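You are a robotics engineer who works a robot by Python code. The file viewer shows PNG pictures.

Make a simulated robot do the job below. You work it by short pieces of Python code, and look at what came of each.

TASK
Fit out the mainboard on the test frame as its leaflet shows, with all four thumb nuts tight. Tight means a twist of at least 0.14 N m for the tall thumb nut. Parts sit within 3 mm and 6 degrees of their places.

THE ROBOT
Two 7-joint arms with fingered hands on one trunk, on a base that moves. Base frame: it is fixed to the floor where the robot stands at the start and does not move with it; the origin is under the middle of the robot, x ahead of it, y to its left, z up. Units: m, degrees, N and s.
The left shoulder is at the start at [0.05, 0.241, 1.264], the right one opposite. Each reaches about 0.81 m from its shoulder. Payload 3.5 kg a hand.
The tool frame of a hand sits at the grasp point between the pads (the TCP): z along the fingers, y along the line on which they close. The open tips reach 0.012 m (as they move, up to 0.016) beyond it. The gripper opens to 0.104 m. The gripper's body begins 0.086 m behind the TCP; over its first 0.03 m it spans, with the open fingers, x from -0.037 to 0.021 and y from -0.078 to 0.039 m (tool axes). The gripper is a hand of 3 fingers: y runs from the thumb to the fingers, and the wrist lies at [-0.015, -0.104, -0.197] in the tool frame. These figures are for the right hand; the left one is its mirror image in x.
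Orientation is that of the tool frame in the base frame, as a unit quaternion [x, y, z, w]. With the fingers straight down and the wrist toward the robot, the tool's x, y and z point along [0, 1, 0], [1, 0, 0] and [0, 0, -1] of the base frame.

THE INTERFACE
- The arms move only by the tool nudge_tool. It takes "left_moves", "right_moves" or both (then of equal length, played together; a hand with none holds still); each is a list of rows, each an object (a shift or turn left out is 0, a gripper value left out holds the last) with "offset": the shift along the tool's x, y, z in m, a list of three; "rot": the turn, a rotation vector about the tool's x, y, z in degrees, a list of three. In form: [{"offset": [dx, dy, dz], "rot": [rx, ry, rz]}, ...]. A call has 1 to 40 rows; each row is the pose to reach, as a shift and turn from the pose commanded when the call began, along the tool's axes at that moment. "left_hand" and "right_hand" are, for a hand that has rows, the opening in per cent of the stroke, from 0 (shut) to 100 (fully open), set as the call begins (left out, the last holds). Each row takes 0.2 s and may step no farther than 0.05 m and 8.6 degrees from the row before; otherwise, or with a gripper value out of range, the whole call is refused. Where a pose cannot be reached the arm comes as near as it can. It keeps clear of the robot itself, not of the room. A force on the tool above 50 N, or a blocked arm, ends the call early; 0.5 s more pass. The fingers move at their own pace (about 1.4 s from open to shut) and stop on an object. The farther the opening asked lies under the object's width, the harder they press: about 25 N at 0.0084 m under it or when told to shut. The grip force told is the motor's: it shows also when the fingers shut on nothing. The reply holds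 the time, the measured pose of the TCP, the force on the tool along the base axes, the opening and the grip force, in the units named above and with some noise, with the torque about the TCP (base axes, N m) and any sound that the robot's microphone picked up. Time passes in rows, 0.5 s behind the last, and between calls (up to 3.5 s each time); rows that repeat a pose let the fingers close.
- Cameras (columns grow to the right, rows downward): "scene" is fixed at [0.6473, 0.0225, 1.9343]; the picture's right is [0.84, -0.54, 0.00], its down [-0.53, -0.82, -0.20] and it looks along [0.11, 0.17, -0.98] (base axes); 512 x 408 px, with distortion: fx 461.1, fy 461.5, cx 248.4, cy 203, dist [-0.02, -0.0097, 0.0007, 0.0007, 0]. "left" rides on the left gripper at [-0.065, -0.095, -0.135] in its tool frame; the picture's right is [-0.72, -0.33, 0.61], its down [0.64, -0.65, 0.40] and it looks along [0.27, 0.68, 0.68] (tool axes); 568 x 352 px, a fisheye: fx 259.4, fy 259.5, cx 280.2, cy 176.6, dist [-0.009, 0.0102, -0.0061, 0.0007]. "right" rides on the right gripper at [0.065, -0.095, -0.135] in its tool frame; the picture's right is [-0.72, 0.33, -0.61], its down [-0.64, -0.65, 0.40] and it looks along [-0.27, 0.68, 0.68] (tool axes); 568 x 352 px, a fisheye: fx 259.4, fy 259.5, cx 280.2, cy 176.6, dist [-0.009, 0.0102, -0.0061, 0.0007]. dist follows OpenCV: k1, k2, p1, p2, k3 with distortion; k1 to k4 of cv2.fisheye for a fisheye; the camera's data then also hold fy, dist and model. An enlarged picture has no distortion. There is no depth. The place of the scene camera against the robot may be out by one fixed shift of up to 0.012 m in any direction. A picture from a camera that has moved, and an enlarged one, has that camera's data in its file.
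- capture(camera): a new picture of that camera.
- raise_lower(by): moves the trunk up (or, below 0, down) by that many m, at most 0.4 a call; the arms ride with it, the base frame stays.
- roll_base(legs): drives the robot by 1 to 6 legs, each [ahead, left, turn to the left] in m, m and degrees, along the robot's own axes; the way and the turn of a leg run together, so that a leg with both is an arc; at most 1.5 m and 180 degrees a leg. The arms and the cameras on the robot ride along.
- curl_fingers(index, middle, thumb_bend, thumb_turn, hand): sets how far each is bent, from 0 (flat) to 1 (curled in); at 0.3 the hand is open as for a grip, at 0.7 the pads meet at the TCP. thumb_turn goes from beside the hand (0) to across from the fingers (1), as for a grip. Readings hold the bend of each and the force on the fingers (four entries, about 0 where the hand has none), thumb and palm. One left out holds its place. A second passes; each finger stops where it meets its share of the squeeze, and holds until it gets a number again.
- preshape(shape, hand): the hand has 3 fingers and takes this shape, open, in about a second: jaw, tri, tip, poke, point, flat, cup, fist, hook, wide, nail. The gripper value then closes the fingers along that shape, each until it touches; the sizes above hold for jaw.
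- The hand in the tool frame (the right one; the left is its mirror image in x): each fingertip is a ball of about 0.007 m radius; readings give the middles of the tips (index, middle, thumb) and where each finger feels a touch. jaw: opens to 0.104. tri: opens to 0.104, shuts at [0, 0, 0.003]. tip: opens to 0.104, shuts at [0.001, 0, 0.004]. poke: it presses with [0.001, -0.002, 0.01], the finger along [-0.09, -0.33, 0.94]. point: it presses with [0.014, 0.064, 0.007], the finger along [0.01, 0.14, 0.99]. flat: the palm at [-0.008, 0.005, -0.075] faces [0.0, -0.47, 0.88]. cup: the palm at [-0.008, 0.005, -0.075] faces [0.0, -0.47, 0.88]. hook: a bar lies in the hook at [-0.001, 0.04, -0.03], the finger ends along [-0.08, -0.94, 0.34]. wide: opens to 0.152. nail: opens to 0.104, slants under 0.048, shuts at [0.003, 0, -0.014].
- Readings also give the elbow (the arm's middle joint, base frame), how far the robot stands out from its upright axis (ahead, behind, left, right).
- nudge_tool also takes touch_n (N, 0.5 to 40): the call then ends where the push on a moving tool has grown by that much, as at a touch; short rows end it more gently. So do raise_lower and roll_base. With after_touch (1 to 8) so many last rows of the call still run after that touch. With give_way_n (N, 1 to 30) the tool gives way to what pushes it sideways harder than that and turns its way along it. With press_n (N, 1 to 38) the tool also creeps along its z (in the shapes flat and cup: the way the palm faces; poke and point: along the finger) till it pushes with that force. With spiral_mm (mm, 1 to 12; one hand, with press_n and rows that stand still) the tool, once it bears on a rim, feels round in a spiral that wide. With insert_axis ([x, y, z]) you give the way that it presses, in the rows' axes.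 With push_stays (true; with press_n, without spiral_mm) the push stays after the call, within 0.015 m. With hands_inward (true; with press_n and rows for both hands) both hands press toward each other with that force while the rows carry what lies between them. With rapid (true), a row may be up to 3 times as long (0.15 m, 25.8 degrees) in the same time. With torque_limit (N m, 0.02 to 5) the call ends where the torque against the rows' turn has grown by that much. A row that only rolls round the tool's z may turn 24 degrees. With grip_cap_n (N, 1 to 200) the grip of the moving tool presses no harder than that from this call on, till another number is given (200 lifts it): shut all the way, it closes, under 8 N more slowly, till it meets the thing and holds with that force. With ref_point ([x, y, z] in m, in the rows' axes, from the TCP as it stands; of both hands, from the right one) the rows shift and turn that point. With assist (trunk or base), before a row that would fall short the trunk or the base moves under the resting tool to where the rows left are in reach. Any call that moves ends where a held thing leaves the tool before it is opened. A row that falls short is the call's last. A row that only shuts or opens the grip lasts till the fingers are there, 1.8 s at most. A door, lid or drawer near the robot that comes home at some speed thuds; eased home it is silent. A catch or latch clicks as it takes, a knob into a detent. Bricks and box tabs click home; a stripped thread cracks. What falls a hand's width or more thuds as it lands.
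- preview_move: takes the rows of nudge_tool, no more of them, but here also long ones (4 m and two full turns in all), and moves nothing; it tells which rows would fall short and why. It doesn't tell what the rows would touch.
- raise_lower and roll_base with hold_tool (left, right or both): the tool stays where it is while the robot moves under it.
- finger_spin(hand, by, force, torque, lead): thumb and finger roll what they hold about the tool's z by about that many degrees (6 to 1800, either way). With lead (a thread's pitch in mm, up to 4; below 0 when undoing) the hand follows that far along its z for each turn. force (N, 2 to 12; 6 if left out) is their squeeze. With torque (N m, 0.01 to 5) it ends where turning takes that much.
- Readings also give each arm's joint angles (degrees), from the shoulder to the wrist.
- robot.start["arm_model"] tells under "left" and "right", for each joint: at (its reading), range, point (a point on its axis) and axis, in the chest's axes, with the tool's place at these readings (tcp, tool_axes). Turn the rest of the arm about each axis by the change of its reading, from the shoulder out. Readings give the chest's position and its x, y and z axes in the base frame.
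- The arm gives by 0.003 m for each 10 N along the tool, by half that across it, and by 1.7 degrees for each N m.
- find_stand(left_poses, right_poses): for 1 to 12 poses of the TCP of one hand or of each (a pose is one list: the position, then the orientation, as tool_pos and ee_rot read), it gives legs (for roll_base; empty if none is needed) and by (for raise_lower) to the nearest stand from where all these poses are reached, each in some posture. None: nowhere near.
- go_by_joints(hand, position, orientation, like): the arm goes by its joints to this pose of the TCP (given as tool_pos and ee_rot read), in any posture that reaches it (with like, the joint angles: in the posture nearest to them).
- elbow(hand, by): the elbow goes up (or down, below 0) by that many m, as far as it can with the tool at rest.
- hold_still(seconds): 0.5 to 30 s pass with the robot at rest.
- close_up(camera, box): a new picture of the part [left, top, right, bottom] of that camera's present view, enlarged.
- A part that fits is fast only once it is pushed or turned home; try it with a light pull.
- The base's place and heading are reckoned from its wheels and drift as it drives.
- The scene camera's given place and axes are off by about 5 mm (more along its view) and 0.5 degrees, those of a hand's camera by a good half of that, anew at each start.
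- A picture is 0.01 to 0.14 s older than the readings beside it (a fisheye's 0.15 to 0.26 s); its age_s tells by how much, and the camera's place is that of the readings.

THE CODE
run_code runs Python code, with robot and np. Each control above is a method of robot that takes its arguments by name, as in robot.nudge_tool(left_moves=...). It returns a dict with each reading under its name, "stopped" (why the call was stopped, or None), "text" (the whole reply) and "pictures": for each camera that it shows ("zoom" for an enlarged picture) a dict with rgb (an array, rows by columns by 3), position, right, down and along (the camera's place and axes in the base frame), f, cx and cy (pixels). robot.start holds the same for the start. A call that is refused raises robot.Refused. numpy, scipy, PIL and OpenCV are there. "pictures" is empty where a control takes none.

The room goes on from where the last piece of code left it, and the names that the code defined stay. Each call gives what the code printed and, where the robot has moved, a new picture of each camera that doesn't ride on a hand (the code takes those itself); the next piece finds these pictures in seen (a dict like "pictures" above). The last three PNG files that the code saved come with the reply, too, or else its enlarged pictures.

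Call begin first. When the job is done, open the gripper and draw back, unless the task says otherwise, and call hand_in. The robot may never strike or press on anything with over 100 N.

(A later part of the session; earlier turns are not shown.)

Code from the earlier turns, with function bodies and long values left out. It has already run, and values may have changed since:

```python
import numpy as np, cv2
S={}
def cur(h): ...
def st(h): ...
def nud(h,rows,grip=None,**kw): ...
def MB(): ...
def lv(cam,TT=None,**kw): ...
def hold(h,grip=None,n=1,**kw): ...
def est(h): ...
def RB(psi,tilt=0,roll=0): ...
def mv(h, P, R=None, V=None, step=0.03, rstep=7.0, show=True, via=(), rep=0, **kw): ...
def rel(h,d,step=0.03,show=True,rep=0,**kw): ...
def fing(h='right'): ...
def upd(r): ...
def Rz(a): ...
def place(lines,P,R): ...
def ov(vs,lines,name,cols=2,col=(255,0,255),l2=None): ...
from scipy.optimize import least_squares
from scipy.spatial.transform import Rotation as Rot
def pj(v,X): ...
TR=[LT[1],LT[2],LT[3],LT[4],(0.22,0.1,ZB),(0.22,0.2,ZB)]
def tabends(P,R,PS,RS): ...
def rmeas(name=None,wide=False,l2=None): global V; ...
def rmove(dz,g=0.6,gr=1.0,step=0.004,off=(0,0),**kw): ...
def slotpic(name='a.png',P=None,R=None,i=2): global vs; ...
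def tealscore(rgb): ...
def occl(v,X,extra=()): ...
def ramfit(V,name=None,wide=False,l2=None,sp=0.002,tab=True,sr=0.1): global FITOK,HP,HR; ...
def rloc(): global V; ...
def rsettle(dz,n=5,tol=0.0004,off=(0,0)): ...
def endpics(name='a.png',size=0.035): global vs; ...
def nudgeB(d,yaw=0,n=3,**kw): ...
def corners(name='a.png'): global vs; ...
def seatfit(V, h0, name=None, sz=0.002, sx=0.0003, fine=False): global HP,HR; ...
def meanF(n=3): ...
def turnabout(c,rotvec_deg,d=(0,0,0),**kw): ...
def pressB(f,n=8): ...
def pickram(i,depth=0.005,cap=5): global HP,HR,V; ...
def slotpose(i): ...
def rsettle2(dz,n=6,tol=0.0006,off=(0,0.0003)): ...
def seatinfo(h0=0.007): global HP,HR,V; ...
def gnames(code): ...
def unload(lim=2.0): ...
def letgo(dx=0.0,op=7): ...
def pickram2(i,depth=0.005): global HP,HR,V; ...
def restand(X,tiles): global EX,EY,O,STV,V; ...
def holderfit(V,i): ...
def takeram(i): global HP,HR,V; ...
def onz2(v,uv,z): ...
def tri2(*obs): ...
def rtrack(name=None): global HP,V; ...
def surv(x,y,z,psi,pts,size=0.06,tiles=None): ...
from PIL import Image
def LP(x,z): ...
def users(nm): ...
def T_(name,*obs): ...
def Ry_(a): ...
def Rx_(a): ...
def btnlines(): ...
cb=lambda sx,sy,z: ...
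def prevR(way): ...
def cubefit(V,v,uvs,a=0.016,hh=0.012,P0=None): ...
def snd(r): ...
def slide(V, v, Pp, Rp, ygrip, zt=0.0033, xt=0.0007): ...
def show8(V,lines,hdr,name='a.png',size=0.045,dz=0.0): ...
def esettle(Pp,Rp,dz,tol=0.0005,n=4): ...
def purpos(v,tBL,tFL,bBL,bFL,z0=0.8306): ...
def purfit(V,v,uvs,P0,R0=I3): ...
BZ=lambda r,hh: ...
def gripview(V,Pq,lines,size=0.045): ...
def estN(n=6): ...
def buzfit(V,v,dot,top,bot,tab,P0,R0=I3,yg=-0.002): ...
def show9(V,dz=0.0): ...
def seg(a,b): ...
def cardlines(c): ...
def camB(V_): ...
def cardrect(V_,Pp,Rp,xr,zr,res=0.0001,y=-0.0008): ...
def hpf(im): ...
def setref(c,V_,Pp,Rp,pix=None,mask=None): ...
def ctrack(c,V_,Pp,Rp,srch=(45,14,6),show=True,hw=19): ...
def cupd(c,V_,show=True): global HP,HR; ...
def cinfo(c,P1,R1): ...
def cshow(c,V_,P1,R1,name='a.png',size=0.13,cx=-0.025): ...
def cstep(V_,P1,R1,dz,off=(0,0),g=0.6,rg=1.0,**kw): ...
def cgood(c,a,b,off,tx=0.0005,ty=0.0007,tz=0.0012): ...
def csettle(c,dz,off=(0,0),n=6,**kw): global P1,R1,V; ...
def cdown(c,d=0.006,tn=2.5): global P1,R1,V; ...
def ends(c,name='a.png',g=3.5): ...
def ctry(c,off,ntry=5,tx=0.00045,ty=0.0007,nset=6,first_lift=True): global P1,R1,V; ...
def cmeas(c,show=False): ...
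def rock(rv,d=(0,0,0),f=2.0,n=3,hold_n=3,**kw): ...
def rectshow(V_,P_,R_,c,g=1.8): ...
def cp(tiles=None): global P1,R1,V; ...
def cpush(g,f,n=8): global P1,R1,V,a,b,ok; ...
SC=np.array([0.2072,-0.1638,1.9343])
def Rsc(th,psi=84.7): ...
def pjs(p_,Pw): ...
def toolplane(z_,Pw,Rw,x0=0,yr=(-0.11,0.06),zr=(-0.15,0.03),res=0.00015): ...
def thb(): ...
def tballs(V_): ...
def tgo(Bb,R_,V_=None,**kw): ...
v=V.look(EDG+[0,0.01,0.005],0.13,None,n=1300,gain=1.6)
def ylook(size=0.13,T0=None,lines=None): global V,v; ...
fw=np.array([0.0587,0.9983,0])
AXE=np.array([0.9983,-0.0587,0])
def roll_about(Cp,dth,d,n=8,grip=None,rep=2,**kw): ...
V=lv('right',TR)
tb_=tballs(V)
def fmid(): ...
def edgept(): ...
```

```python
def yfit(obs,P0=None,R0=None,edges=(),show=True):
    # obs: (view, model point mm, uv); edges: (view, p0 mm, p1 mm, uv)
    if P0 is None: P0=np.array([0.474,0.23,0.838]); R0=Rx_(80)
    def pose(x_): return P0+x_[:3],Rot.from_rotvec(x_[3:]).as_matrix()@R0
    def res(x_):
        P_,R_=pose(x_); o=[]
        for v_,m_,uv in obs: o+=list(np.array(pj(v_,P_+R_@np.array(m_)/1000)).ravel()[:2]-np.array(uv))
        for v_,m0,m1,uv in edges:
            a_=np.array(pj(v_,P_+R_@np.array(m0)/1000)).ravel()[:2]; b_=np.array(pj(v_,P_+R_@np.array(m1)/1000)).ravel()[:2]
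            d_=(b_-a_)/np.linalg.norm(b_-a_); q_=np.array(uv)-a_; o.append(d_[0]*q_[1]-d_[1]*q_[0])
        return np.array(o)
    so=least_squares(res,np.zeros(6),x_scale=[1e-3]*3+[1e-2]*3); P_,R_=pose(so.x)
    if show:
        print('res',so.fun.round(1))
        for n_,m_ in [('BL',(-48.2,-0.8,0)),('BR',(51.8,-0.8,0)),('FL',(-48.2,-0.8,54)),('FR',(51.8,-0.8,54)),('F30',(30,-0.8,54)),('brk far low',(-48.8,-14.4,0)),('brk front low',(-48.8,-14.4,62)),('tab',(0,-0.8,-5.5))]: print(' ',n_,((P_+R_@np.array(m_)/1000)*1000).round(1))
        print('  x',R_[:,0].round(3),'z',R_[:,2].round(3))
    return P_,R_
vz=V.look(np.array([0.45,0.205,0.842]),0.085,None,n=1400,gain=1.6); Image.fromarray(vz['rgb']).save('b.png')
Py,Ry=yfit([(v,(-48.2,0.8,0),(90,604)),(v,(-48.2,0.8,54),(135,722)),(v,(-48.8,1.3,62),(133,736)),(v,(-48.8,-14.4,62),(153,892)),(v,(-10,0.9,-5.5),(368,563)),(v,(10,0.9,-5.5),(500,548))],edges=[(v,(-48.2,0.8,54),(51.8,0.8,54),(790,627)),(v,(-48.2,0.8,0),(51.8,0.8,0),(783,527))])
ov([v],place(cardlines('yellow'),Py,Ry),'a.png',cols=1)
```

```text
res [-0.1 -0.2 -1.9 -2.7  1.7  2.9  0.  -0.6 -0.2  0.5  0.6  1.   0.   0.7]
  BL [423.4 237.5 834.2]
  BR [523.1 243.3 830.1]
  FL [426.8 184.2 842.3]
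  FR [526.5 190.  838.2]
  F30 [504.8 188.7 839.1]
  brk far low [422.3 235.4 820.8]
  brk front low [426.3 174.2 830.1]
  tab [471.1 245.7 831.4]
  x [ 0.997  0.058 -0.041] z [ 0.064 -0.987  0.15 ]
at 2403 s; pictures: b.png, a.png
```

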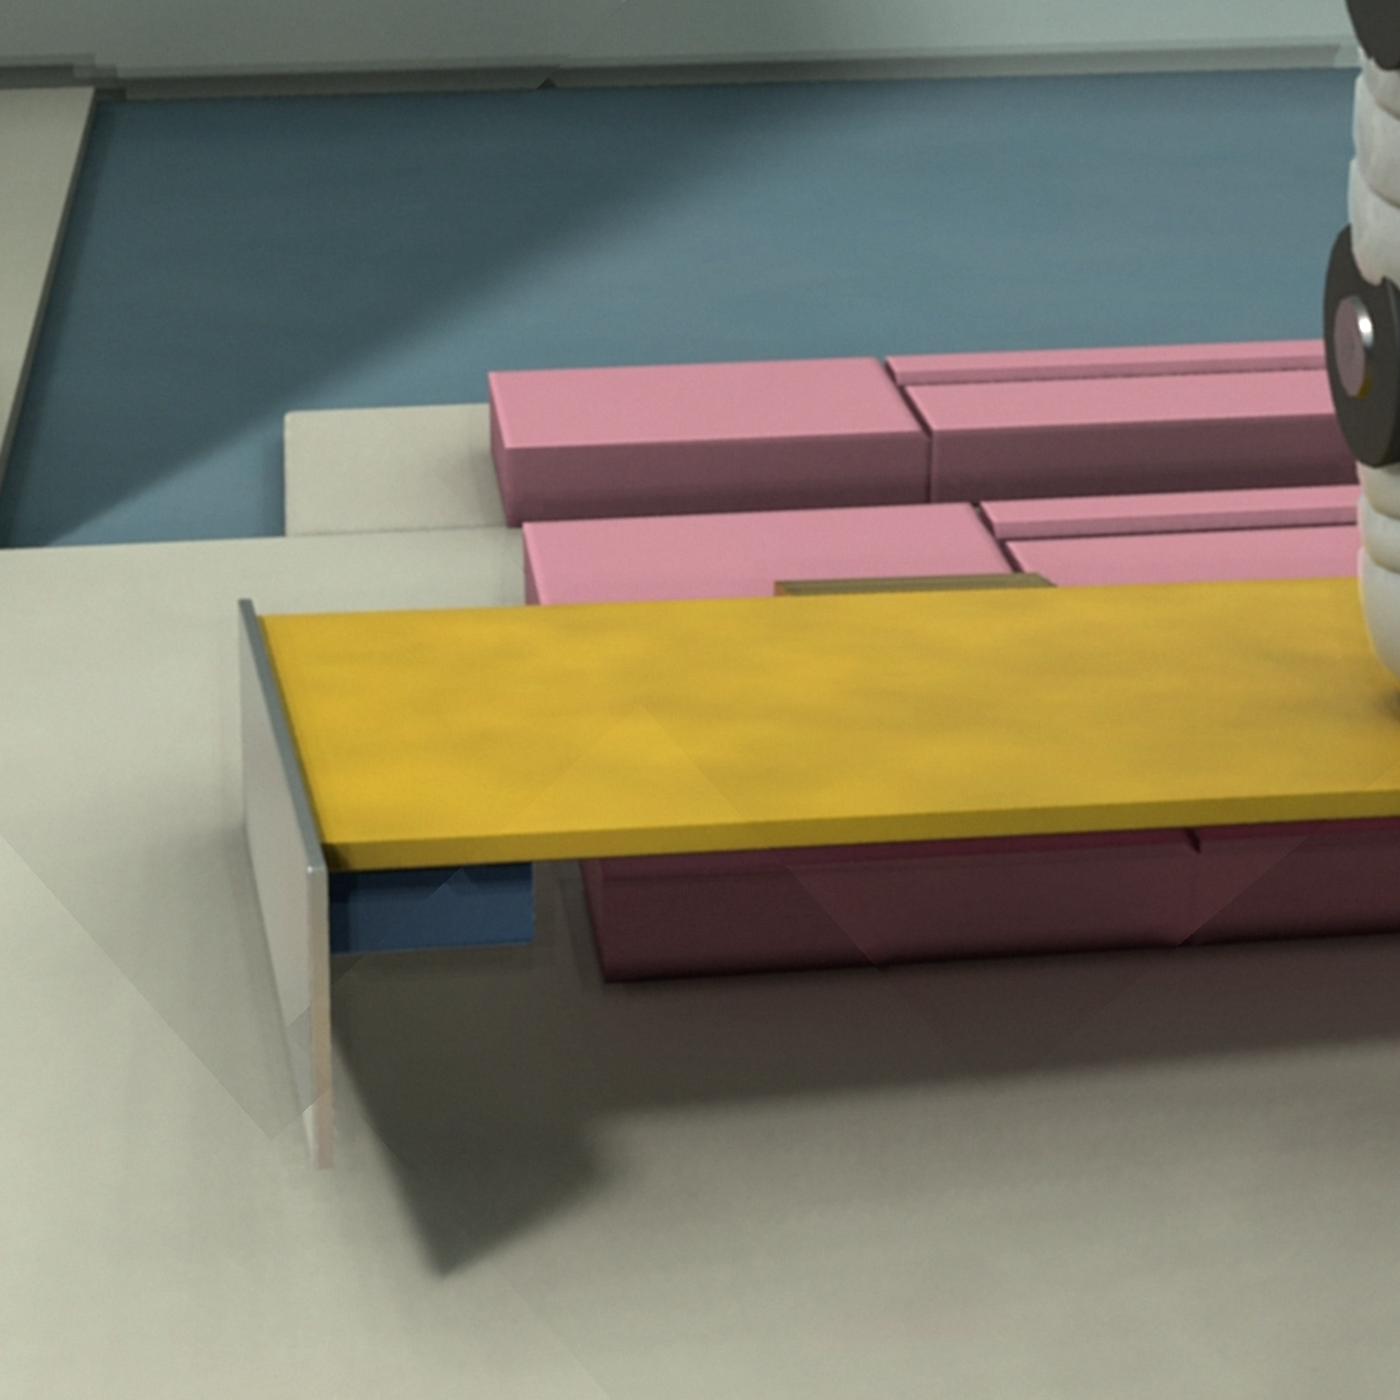

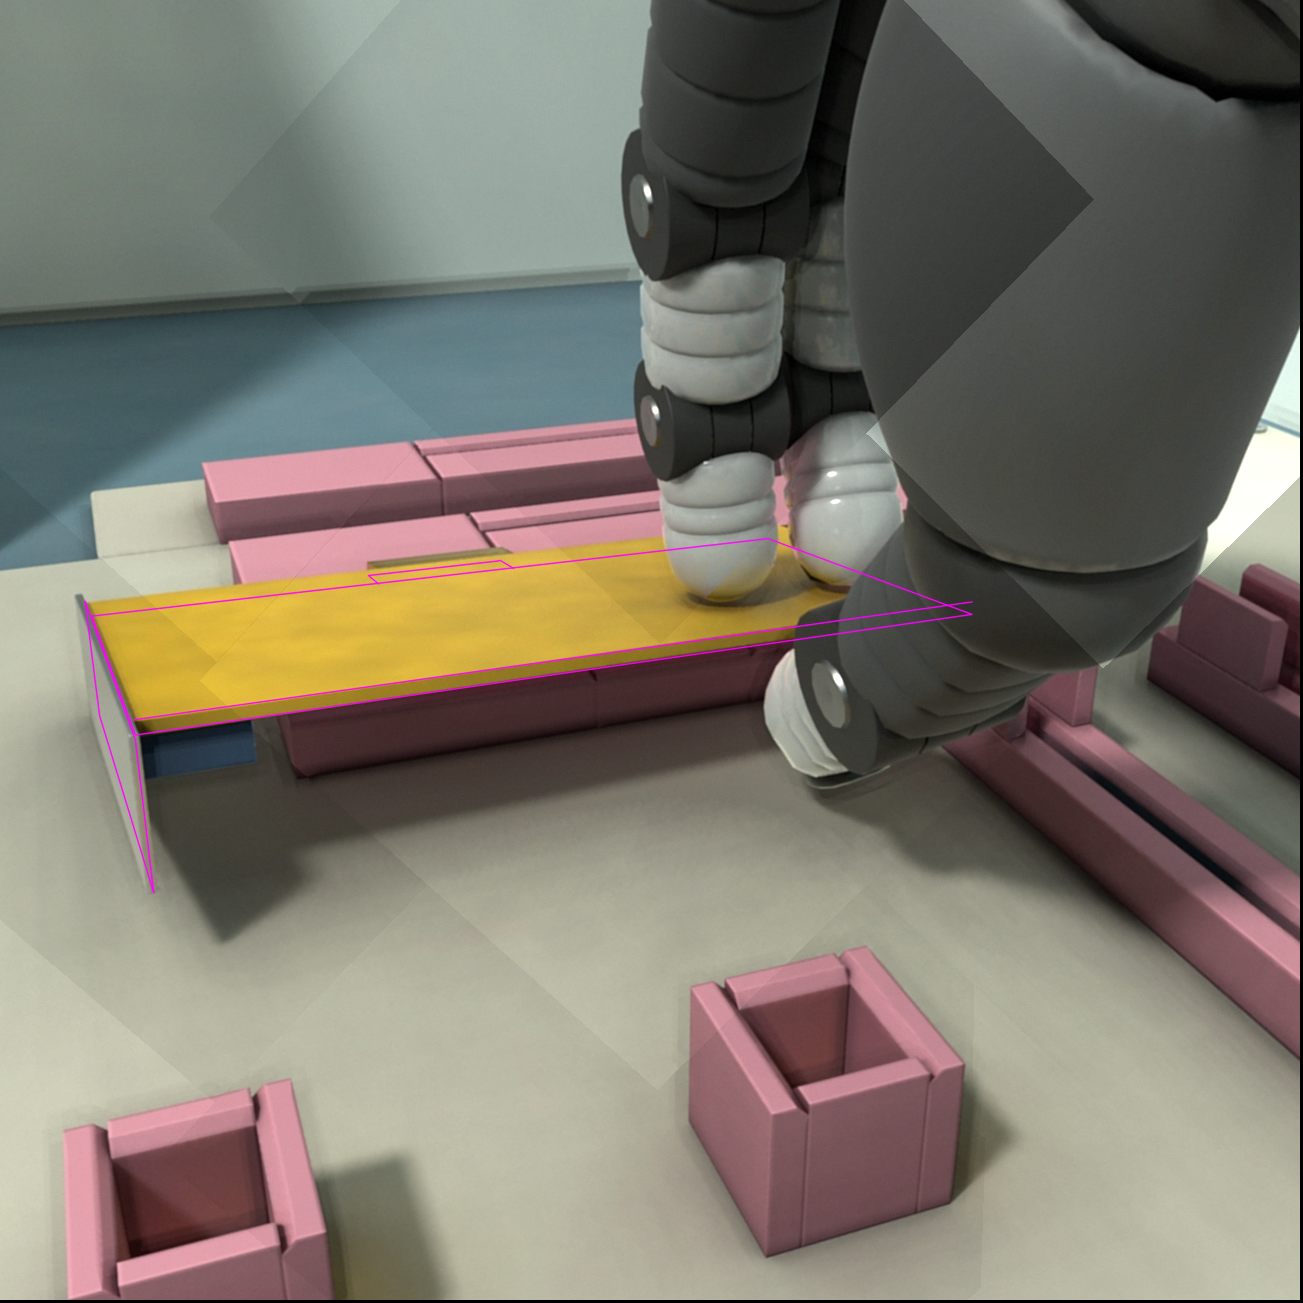

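```python
st('left'); print([k for k in S if k.startswith('left')])
print(S['left_finger bends'] if 'left_finger bends' in S else '')
Pl=np.array([-0.10,0.16,1.12]); xa=Pl-SC; xa/=np.linalg.norm(xa)   # left hand: camera side (-x) toward the scene camera
za=np.array([0.25,1,0.]); za-=xa*(za@xa); za/=np.linalg.norm(za); Rl=np.column_stack([xa,np.cross(za,xa),za]); print(Rl.round(2))
V_=est('left'); rows=[]
for P_,R_ in [(np.array([-0.13,0.12,1.08]),Rsc(60,90)),(Pl,Rl)]:
    rows.append({'offset':[float(x_) for x_ in V_.Rt.T@(P_-V_.P)],'rot':[float(x_) for x_ in np.degrees(Rot.from_matrix(V_.Rt.T@R_).as_rotvec())]})
print(robot.preview_move(left_moves=rows)['text'])
```

```text
left B [-180.6   61.1 1041.2] psi 70.3 z [-0.001  0.004 -1.   ] F [-0.4  0.2 -0.5] T [-0.03  0.    0.02] open 0.1036 grip 0.2 q [71, 73, -74, 137, 54, -64, 49] elb [-464. -188. 1239.] stop stopped in row 3 (right hand): the held thing left the tool; the commanded pose is now the measured one
['left_tool_pos', 'left_ee_rot', 'left_ft_force', 'left_torque', 'left_opening', 'left_grasp_force', 'left_shape', 'left_bend', 'left_finger forces', 'left_fingertips', 'left_joint angles', 'left_elbow', 'left_mean force', "left joints allow a turn about the tool's z of"]

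[[-0.33 -0.88  0.34]
 [ 0.35  0.22  0.91]
 [-0.88  0.42  0.23]]
every row is in reach
left fingertips at the last pose, as now bent (base frame): [[0.618, 0.511, 1.149], [0.618, 0.521, 1.135], [0.674, 0.425, 1.095]]
at 2403 s; pictures: scene
```

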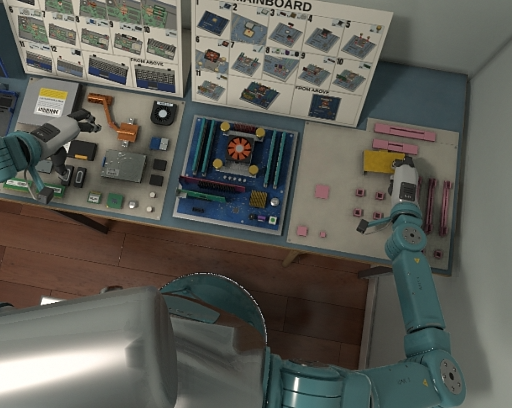

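```python
print(S['right_bend'],S['left_bend'])
LTH=[]
for bb in (0.62,0.7,0.8,0.9,1.0):
    r=robot.curl_fingers(hand='left',thumb_bend=bb); upd(r)
    print(bb,S['left_bend'],(np.array(S['left_fingertips'])*1000).round(1).tolist())
    p_=robot.capture(camera='left')['pictures']['left']
    z_=robot.close_up(camera='left',box=[190,60,430,300])['pictures']['zoom']
    LTH.append((bb,np.array(S['left_fingertips']),z_,cur('left')))
Image.fromarray(np.vstack([np.hstack([l_[2]['rgb'] for l_ in LTH[:3]]),np.hstack([l_[2]['rgb'] for l_ in LTH[3:]]+[LTH[0][2]['rgb']*0])]).astype(np.uint8)).save('a.png')
print(LTH[0][2]['rgb'].shape); fing()
```

```text
[0.66, 0.66, 0.66, 1.0] [0.3, 0.3, 0.3, 0.97]
0.62 [0.3, 0.3, 0.49, 0.98] [[-5.3, 57.3, 4.2], [10.2, 59.4, 3.7], [-5.1, -20.3, 3.6]]
0.7 [0.3, 0.3, 0.72, 0.98] [[-5.3, 57.3, 4.2], [10.2, 59.4, 3.7], [-5.8, -8.5, 2.1]]
0.8 [0.3, 0.3, 0.82, 0.99] [[-5.3, 57.3, 4.2], [10.2, 59.4, 3.7], [-8.8, 10.4, -5.3]]
0.9 [0.3, 0.3, 1.0, 0.83] [[-5.3, 57.3, 4.2], [10.2, 59.4, 3.7], [-5.7, 24.0, -17.0]]
1.0 [0.3, 0.3, 1.0, 0.84] [[-5.3, 57.3, 4.2], [10.2, 59.4, 3.7], [-4.4, 23.5, -12.9]]
(568, 568, 3)
jaw open 0.0116 grip 0.1 ff [0.1, 0.3, 0.0, 0.0, 0.0, 0.1] tips [[5.9, 12.0, 4.2], [-10.9, 12.1, 4.5], [0.4, -13.9, 3.1]] touch None
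at 2408 s; pictures: scene, a.png
```

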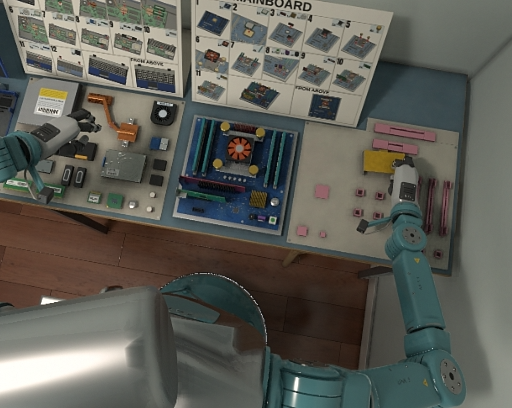

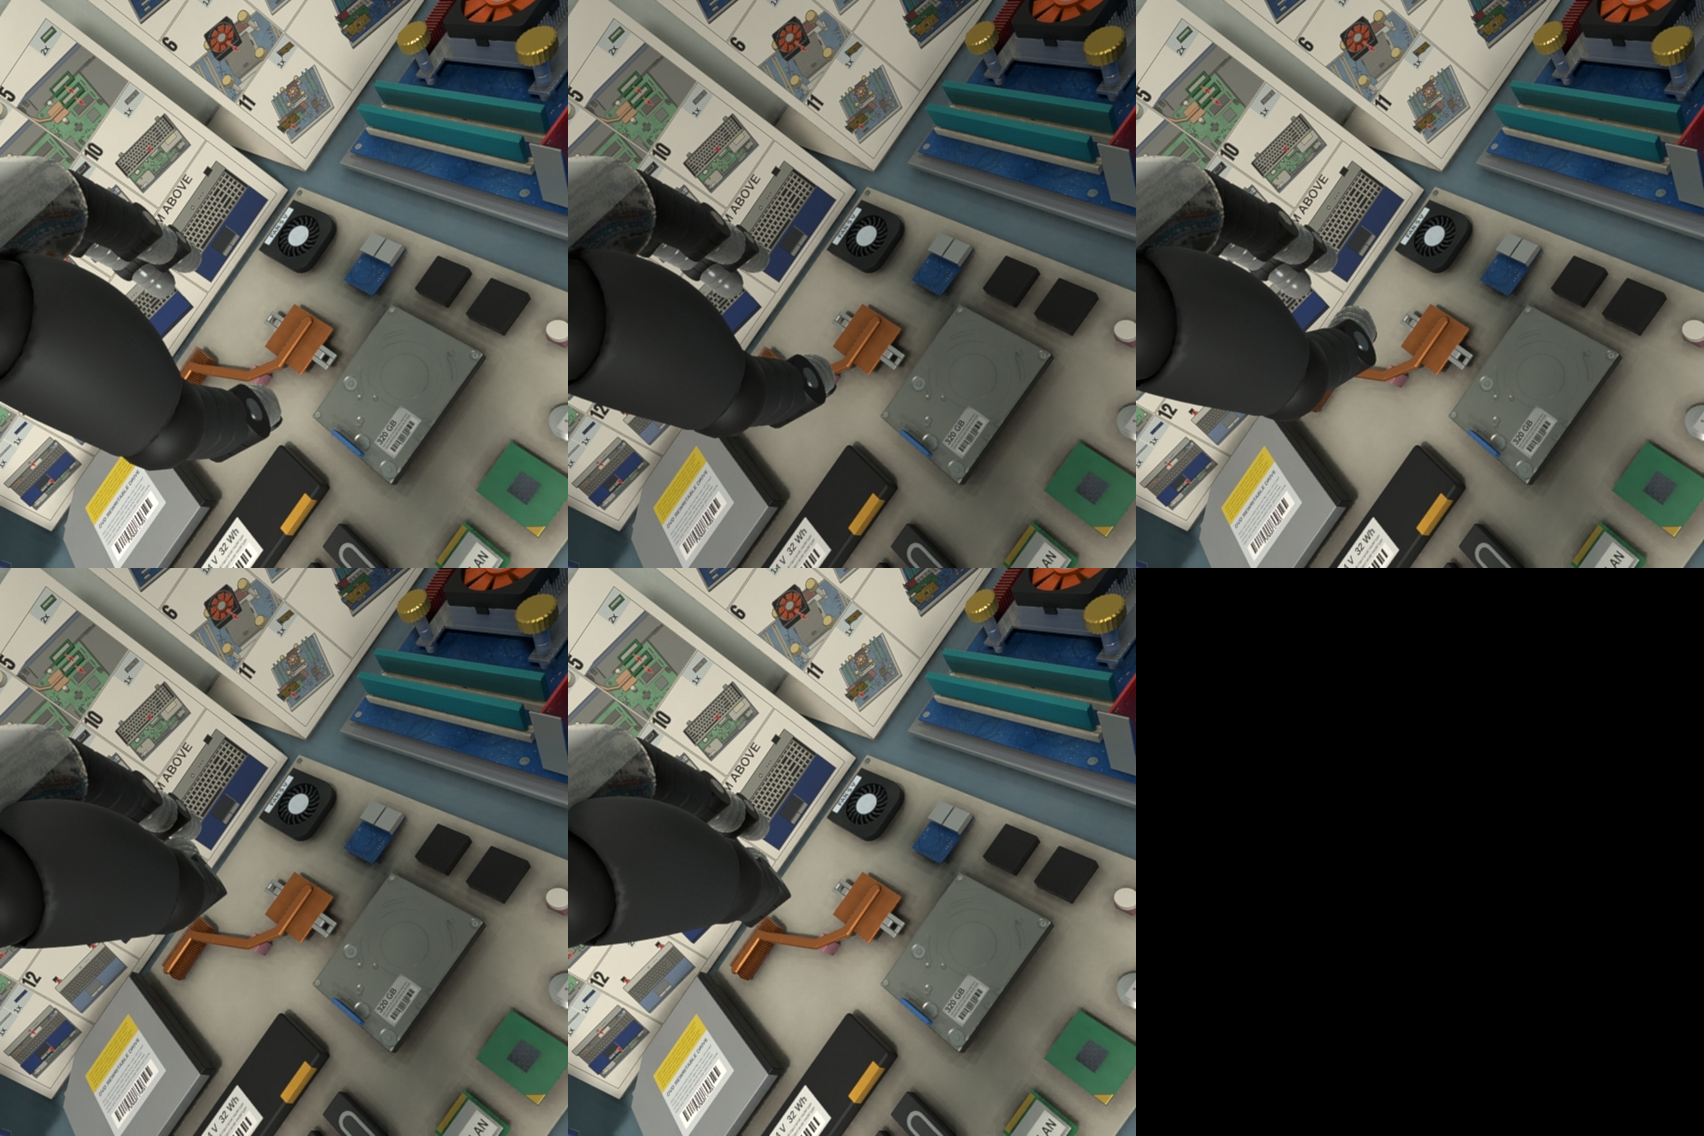

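```python
for (bb,tp_,z_,(Pw,Rw)),uv in zip(LTH[:3],[(253,407),(243,379),(226,343)]):
    Rw=np.array(Rw); d_=np.array(z_['along'])+np.array(z_['right'])*(uv[0]-z_['cx'])/z_['f']+np.array(z_['down'])*(uv[1]-z_['cy'])/z_['f']
    o_=Rw.T@(np.array(z_['position'])-Pw); d_=Rw.T@d_
    # point on the ray that lies 23.6 mm (in plane) from the ball
    ts=np.linspace(0.1,0.2,2000); Q_=o_+ts[:,None]*d_; dd=np.linalg.norm((Q_-tp_[2])[:,1:],axis=1)
    i_=np.argmax(dd<0.0236); q_=Q_[i_]-tp_[2]
    print(bb,(q_*1000).round(1),'alpha',np.degrees(np.arctan2(-q_[1],-q_[2])).round(1),'mind',(dd.min()*1000).round(1))
r=robot.preshape(shape='jaw',hand='left'); upd(r); print(S['left_opening'],S['left_bend']); fing()
```

```text
0.62 [ -9.5  -9.  -21.8] alpha 22.4 mind 2.8
0.7 [ -9.7 -11.8 -20.4] alpha 30.0 mind 1.1
0.8 [ -7.6 -18.2 -15. ] alpha 50.7 mind 5.5
0.0973 [0.31, 0.3, 0.33, 0.97]
jaw open 0.0116 grip 0.1 ff [0.0, 0.2, 0.0, 0.0, 0.0, 0.0] tips [[5.9, 12.0, 4.2], [-10.9, 12.1, 4.5], [0.4, -13.9, 3.1]] touch None
at 2409 s; pictures: scene
```

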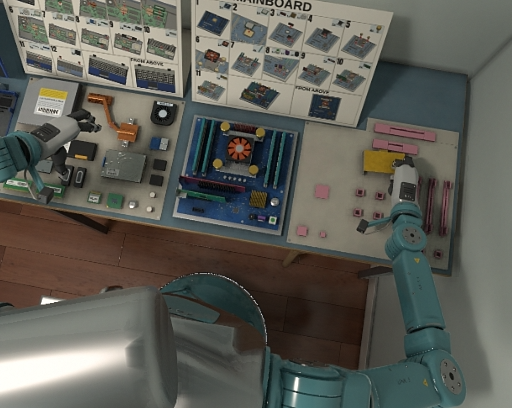

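```python
obs=[(vz,(-48.2,0.8,0),(261,617)),(vz,(-48.2,0.8,54),(323,845)),(vz,(-48.7,1.6,62),(317,868)),(vz,(-48.7,-14.4,62),(323,1168)),(vz,(-48.7,1.6,0),(246,601)),(vz,(-10,0.9,-5.5),(776,582)),(vz,(10,0.9,-5.5),(1038,573))]
edg=[(vz,(-48.2,0.8,54),(51.8,0.8,54),(1400,789)),(vz,(-48.2,0.8,0),(51.8,0.8,0),(1350,577)),(v,(-48.2,0.8,54),(51.8,0.8,54),(790,627)),(v,(-48.2,0.8,0),(51.8,0.8,0),(783,527))]
Py,Ry=yfit(obs,Py,Ry,edges=edg)
tp_=V.P+V.Rt@np.array([-0.0069,0.0093,0.0116]); print('touch',tp_*1000,'in card',Ry.T@(tp_-Py)*1000)
print('guide corner in card',Ry.T@(np.array([0.522,0.1884,0.8394])-Py)*1000)
z_=robot.close_up(camera='scene',box=[350,135,430,215])['pictures']['zoom']
Image.fromarray(np.clip(np.array(z_['rgb'],float)*1.4,0,255).astype(np.uint8)).resize((1200,1200),Image.BICUBIC).save('a.png')
V.look(np.array([0.515,0.195,0.84]),0.06,'b.png',n=1000,gain=2.0);
```

```text
res [-2.7 -2.3 -5.6 -5.6  2.2  3.   2.3  2.   4.7  2.7  0.6 -1.3 -1.5 -0.2 -0.4 -3.3  0.9  3. ]
  BL [423.  235.1 835.4]
  BR [522.8 241.3 831.2]
  FL [426.7 181.9 843.5]
  FR [526.4 188.1 839.3]
  F30 [504.7 186.7 840.2]
  brk far low [422. 233. 822.]
  brk front low [426.2 171.9 831.3]
  tab [470.7 243.5 832.6]
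  x [ 0.997  0.062 -0.042] z [ 0.068 -0.986  0.149]
touch [509.8701 200.6445 839.6704] in card [36.062   0.9658 40.5228]
guide corner in card [47.4106 -0.7638 53.3817]
at 2409 s; pictures: a.png, b.png
```

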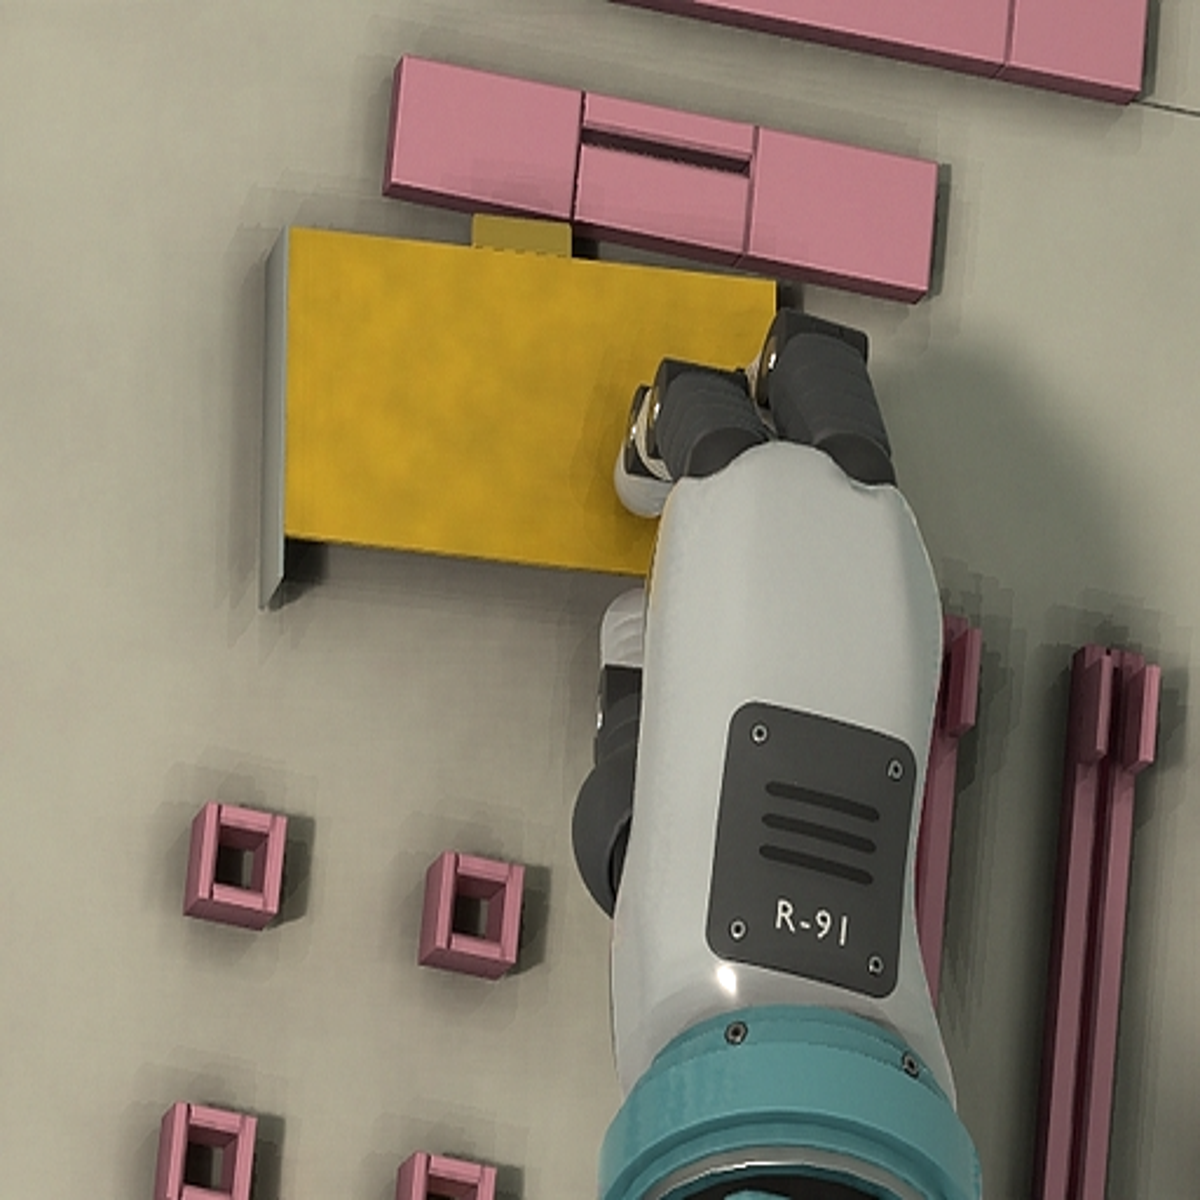

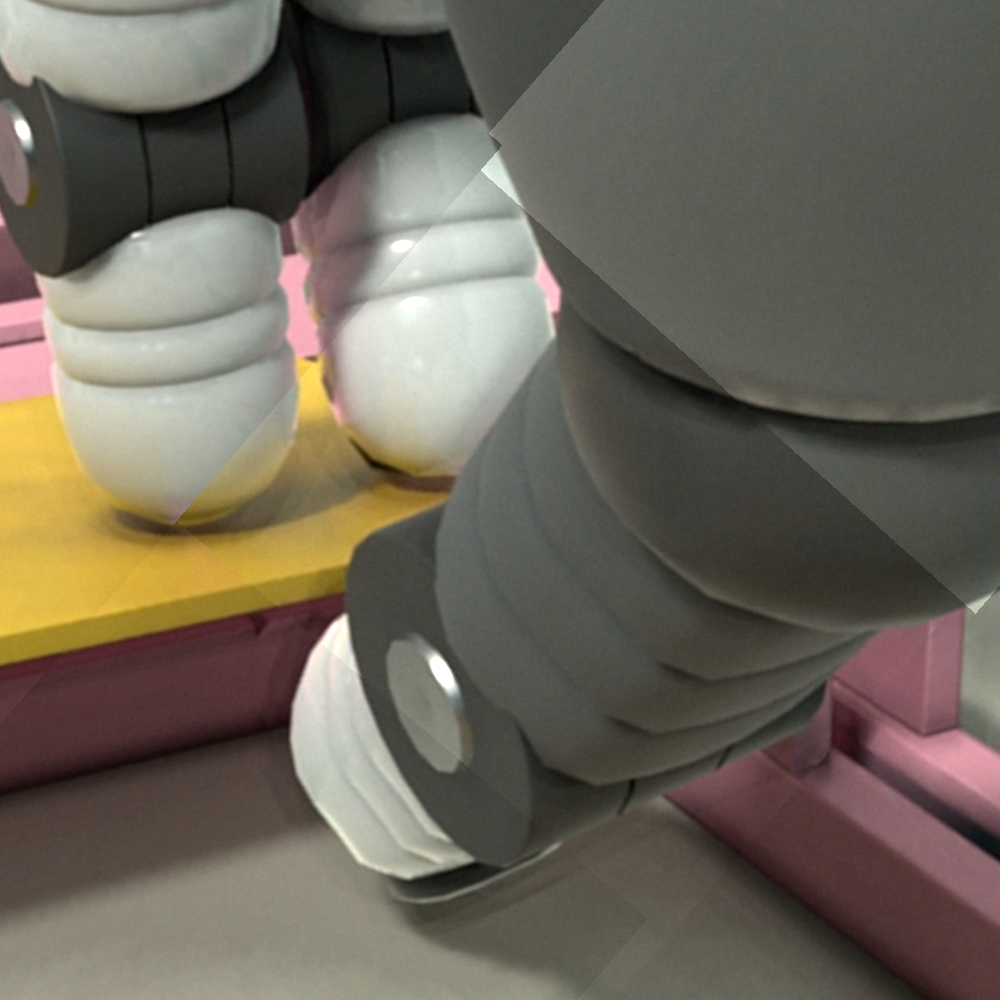

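```python
rel('right',(0.0005,-0.002,0.0035),step=0.0004,rep=1); fing()
rel('right',(0,-0.003,0.004),step=0.001,rep=0,show=False)
rel('right',(0,-0.004,0.03),step=0.008,rep=0,show=False)
def yviews(L_,T0=(0.475,0.205,0.838),size=0.14):
    out=[]
    for P_,th in L_:
        mv('right',np.array(P_),Rsc(th,88),None,step=0.02,rep=3,show=False)
        V_=lv('right',TR)
        for dx in (-0.045,0,0.045):
            for dy in (-0.025,0.025): V_.look(np.array(T0)+[dx,dy,0],0.06,None,n=700)
        out.append((V_,V_.look(np.array(T0),size,None,n=1400,gain=1.5)))
    return out
YV3=yviews([((0.545,0.18,0.915),80)])
Image.fromarray(YV3[0][1]['rgb']).save('a.png')
```

```text
right B [502.8 184.7 848. ] psi 86.5 z [ 0.036  0.49  -0.871] F [ 0.3 -0.9 -0.1] T [-0.03  0.    0.02] open 0.0116 grip 0.0 q [5, 54, -25, 85, -28, -15, 86] elb [ 536. -254. 1089.] stop None
jaw open 0.0116 grip 0.0 ff [0.0, 0.0, 0.0, 0.0, 0.0, 0.1] tips [[5.9, 12.0, 4.2], [-10.9, 12.1, 4.5], [0.4, -13.9, 3.1]] touch None
loc right [0, 79] rms 0.07 sd [0.48 0.44 0.55] tcp [544.93 180.17 916.75] vs read [-0.1  0.1 -0.3] rot [-0.05  0.06 -0.05]
at 2415 s; pictures: scene, a.png
```

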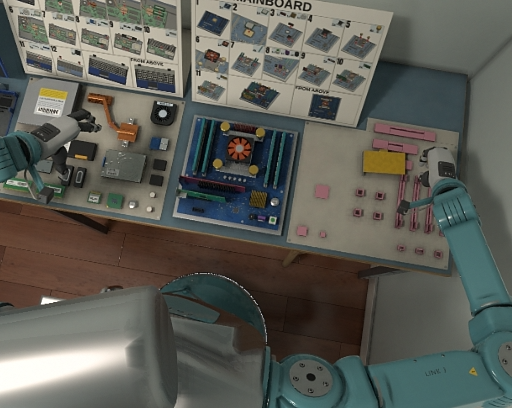

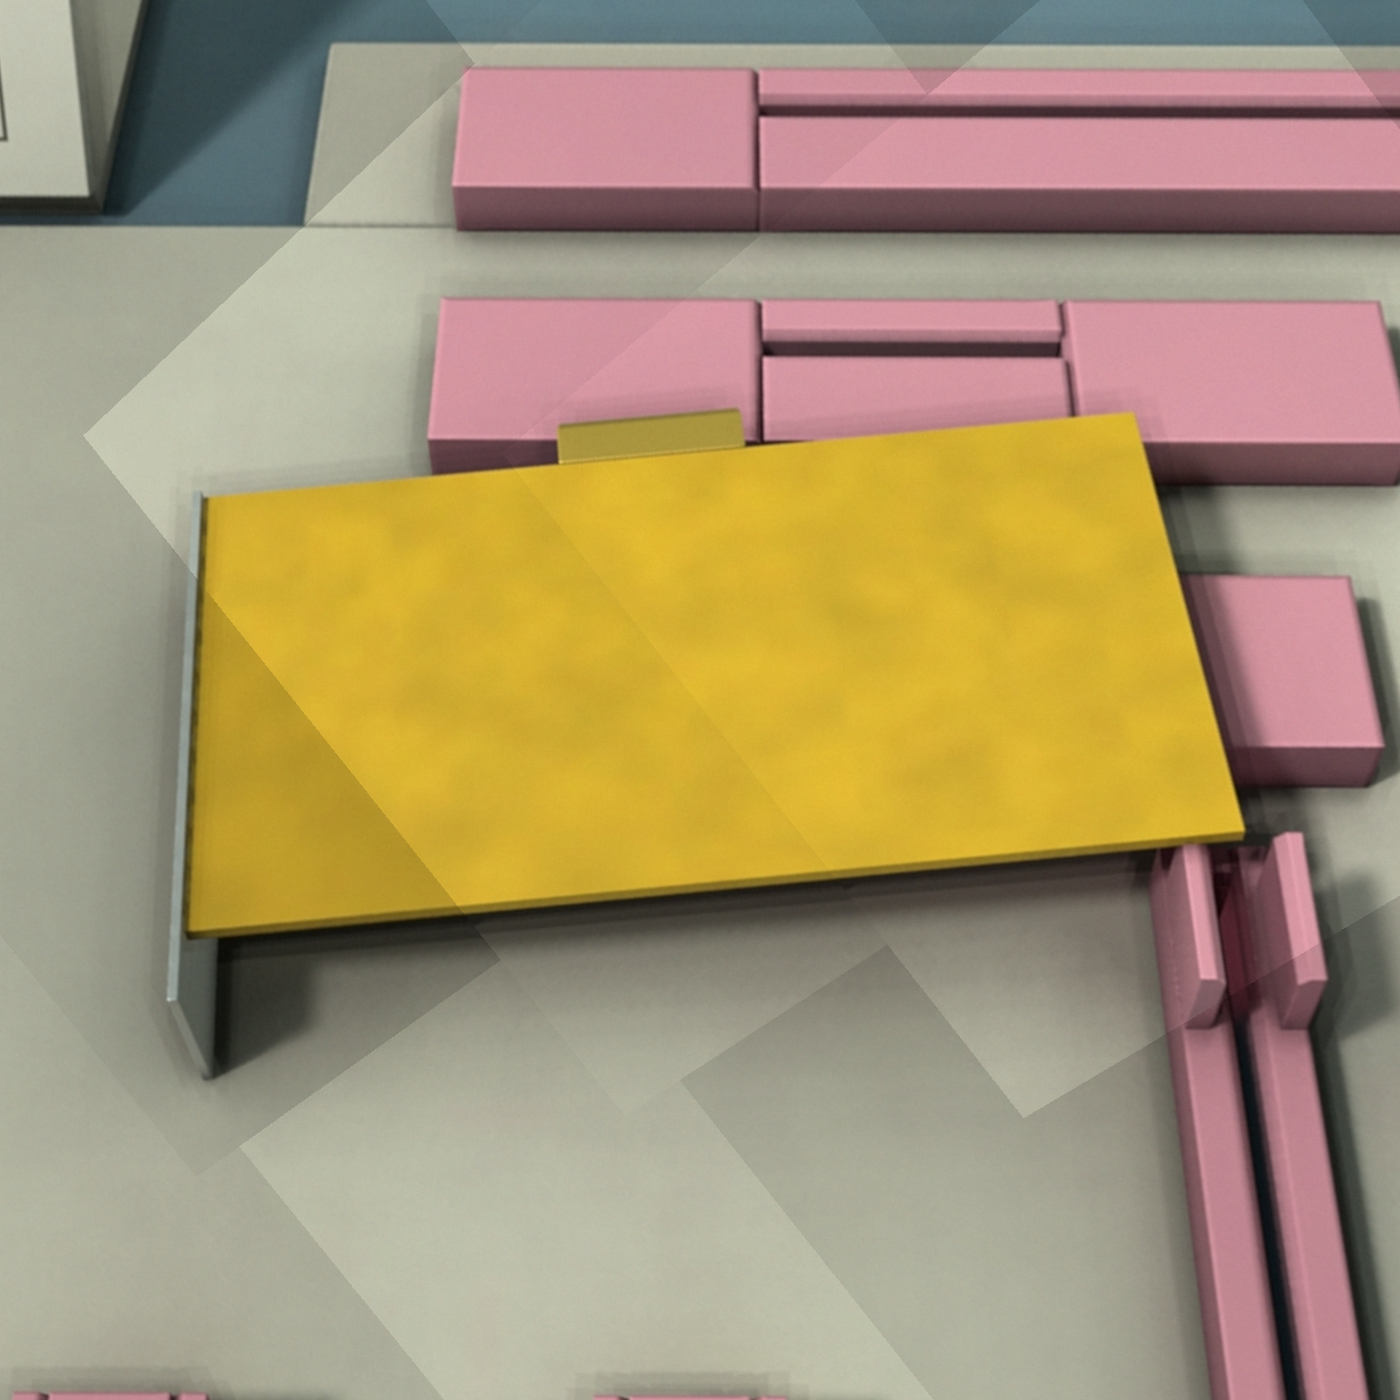

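```python
va=YV3[0][1]
Py,Ry=yfit([(va,(-48.2,0.8,0),(206,497)),(va,(-48.2,0.8,54),(186,932)),(va,(51.8,0.8,0),(1135,412)),(va,(51.8,0.8,54),(1245,831)),(va,(-48.7,1.6,62),(172,999)),(va,(-48.7,-14.4,62),(209,1079)),(va,(-10,0.9,-5.5),(559,425)),(va,(10,0.9,-5.5),(738,408))],Py,Ry)
hold('right',72,5); fing()
xg=0.021
cen=Py+Ry@[xg,0,0.027]; print(cen*1000)
print(np.degrees(np.arctan2(Ry[1,0],Ry[0,0])))
```

```text
res [-0.7 -1.2 -1.7 -2.6 -1.3 -0.3 -1.6 -1.   1.4  1.6  0.1  2.6 -0.2  0.2  4.3  0.6]
  BL [422.1 232.1 836. ]
  BR [521.6 241.1 840. ]
  FL [427.  178.3 835.9]
  FR [526.5 187.3 839.9]
  F30 [504.8 185.4 839.1]
  brk far low [422.  232.1 822.4]
  brk front low [427.6 170.3 822.3]
  tab [469.6 241.9 838. ]
  x [0.995 0.09  0.04 ] z [ 0.091 -0.996 -0.002]
jaw open 0.0747 grip 0.0 ff [0.0, 0.0, 0.1, 0.0, 0.1, 0.0] tips [[5.8, 43.7, 3.7], [-11.0, 43.7, 3.5], [-0.4, -46.0, 3.0]] touch None
[493.3666 211.436  839.5622]
5.19147631940321
at 2417 s; pictures: scene
```

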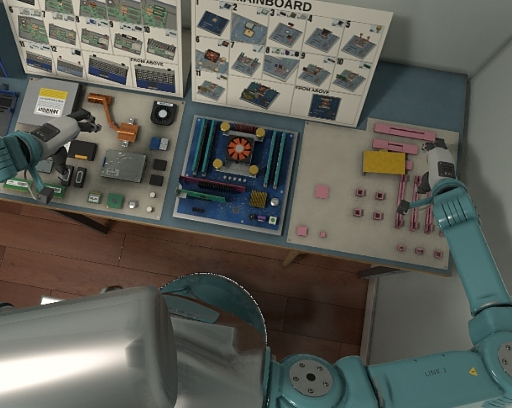

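```python
RC=Rz(4.0)@Ry_(-2.3)@Rx_(1.0)@RB(90)
PC=Py+Ry@[0.0238,0,0.027+0.0045]+[0,0,0.0028]; print(PC*1000, RC.round(3))
mv('right',PC+[0,0,0.05],RC,None,step=0.015,rep=2)
V=lv('right',TR); mv('right',PC+[0,0,0.016],RC,V,step=0.008,rep=3)
YL=place(cardlines('yellow'),Py,Ry)
V=lv('right',TR); print([(Ry.T@(b_-Py)*1000).round(1) for b_ in tballs(V)])
mv('right',PC,RC,V,step=0.002,rep=3,touch_n=1.5); fing()
ylook(T0=(0.485,0.21,0.84),size=0.15); print([(Ry.T@(b_-Py)*1000).round(1) for b_ in tballs(V)])
```

```text
[496.5604 207.2076 842.4658] [[-0.997 -0.07   0.039]
 [-0.07   0.997  0.02 ]
 [-0.04   0.017 -0.999]]
right B [495.3 209.6 891.1] psi 94.2 z [ 0.033  0.019 -0.999] F [ 0.1 -0.1 -0.4] T [ 0.04  0.03 -0.01] open 0.0747 grip 0.0 q [56, 64, -73, 80, 61, -34, 21] elb [ 559. -155. 1188.] stop None
loc right [0, 57] rms 0.07 sd [0.45 0.44 0.47] tcp [495.7  210.41 889.5 ] vs read [-0.6  1.4 -1.4] rot [-0.01 -0.03 -0.01]
right B [497.7 205.6 859.7] psi 94.3 z [ 0.033  0.014 -0.999] F [-0.2 -0.5 -0.2] T [ 0.02 -0.04  0.05] open 0.0747 grip 0.2 q [54, 62, -73, 76, 60, -30, 21] elb [ 550. -151. 1174.] stop None
loc right [0, 41] rms 0.10 sd [0.45 0.51 0.48] tcp [497.48 206.27 859.65] vs read [-0.6  1.  -0.5] rot [-0.    0.06 -0.04]
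[array([ 20.3,  16.7, -11.3]), array([ 37.1,  16.9, -11.1]), array([25.1, 16.4, 78.4])]
right B [495.9 206.6 841.2] psi 94.0 z [ 0.042  0.014 -0.999] F [-0.7  0.  -0.4] T [0.   0.   0.03] open 0.0747 grip 0.0 q [54, 60, -76, 73, 59, -28, 23] elb [ 542. -146. 1167.] stop None
jaw open 0.0747 grip 0.0 ff [0.0, 0.0, 0.1, 0.1, 0.1, 0.1] tips [[5.8, 43.7, 3.7], [-11.0, 43.7, 3.5], [-0.4, -46.0, 3.0]] touch None
no loc; tcp [495.9 205.7 842. ]
balls [[487.3, 248.9, 838.7], [504.0, 250.1, 839.6], [499.6, 159.9, 838.4]]
[array([ 18.3,  -0.8, -10.9]), array([ 35.1,  -0.6, -10.5]), array([22.5, -1.1, 78.9])]
at 2423 s; pictures: scene, a.png
```

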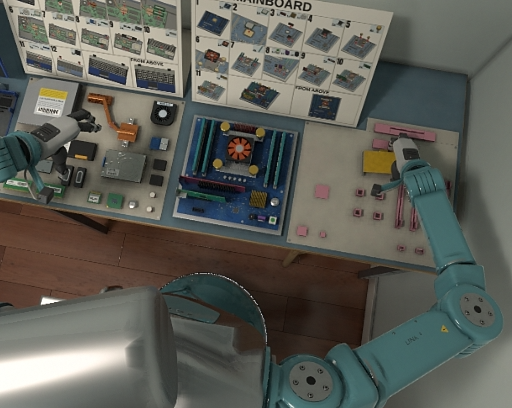

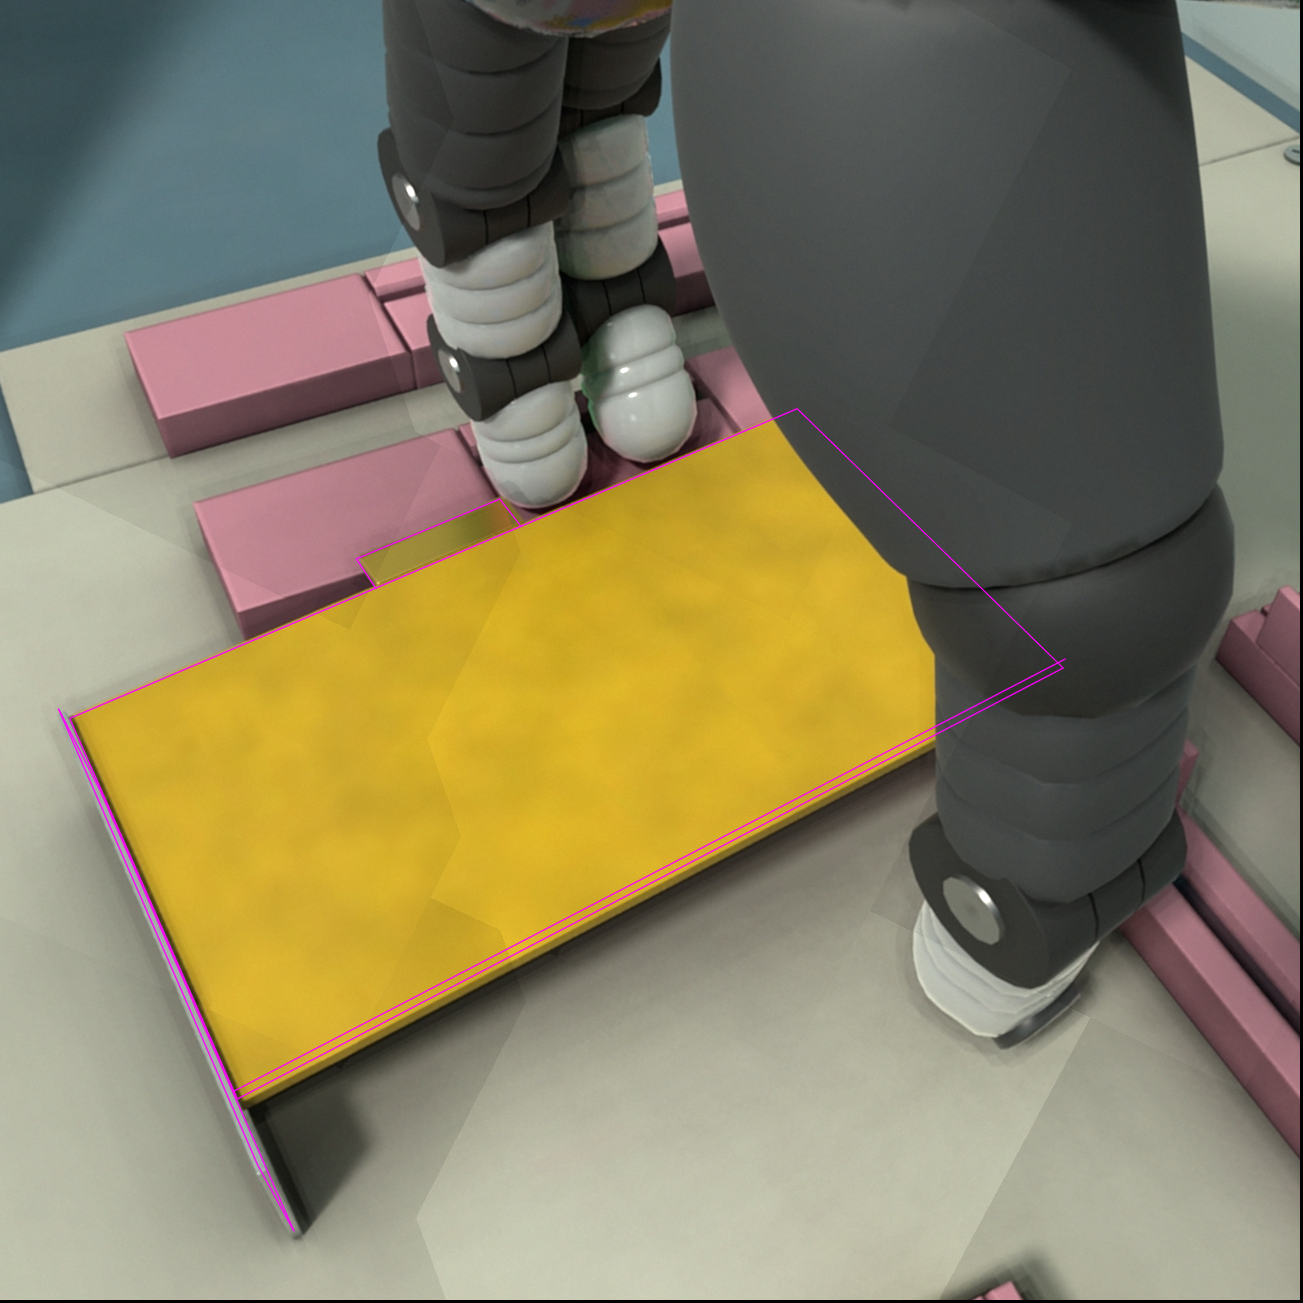

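```python
hold('right',64,4,grip_cap_n=5); fing()
hold('right',30,8,grip_cap_n=5); fing(); st('right')
ylook(T0=(0.485,0.21,0.84),size=0.15)
```

```text
jaw open 0.0671 grip 0.1 ff [0.0, 0.0, 0.0, 0.0, 0.1, 0.0] tips [[6.6, 39.7, 4.1], [-11.4, 40.3, 4.5], [-0.5, -40.8, 3.4]] touch None
jaw open 0.0405 grip 5.2 ff [3.8, 0.0, 0.1, 0.0, 3.8, 0.0] tips [[5.9, 27.0, 3.8], [-11.2, 25.1, 3.4], [-0.1, -28.1, 2.7]] touch [[0.0065, 0.0284, -0.0096], None, [0.0002, -0.024, -0.0037]]
right B [496.  206.7 841.2] psi 94.0 z [ 0.042  0.014 -0.999] F [0.4 0.1 0.1] T [-0.01 -0.01 -0.01] open 0.0405 grip 5.2 q [54, 60, -76, 73, 59, -28, 23] elb [ 542. -146. 1167.] stop None
no loc; tcp [496.  205.7 842. ]
balls [[488.4, 232.3, 838.3], [505.6, 231.5, 839.4], [498.1, 177.7, 839.0]]
at 2427 s; pictures: scene, a.png
```

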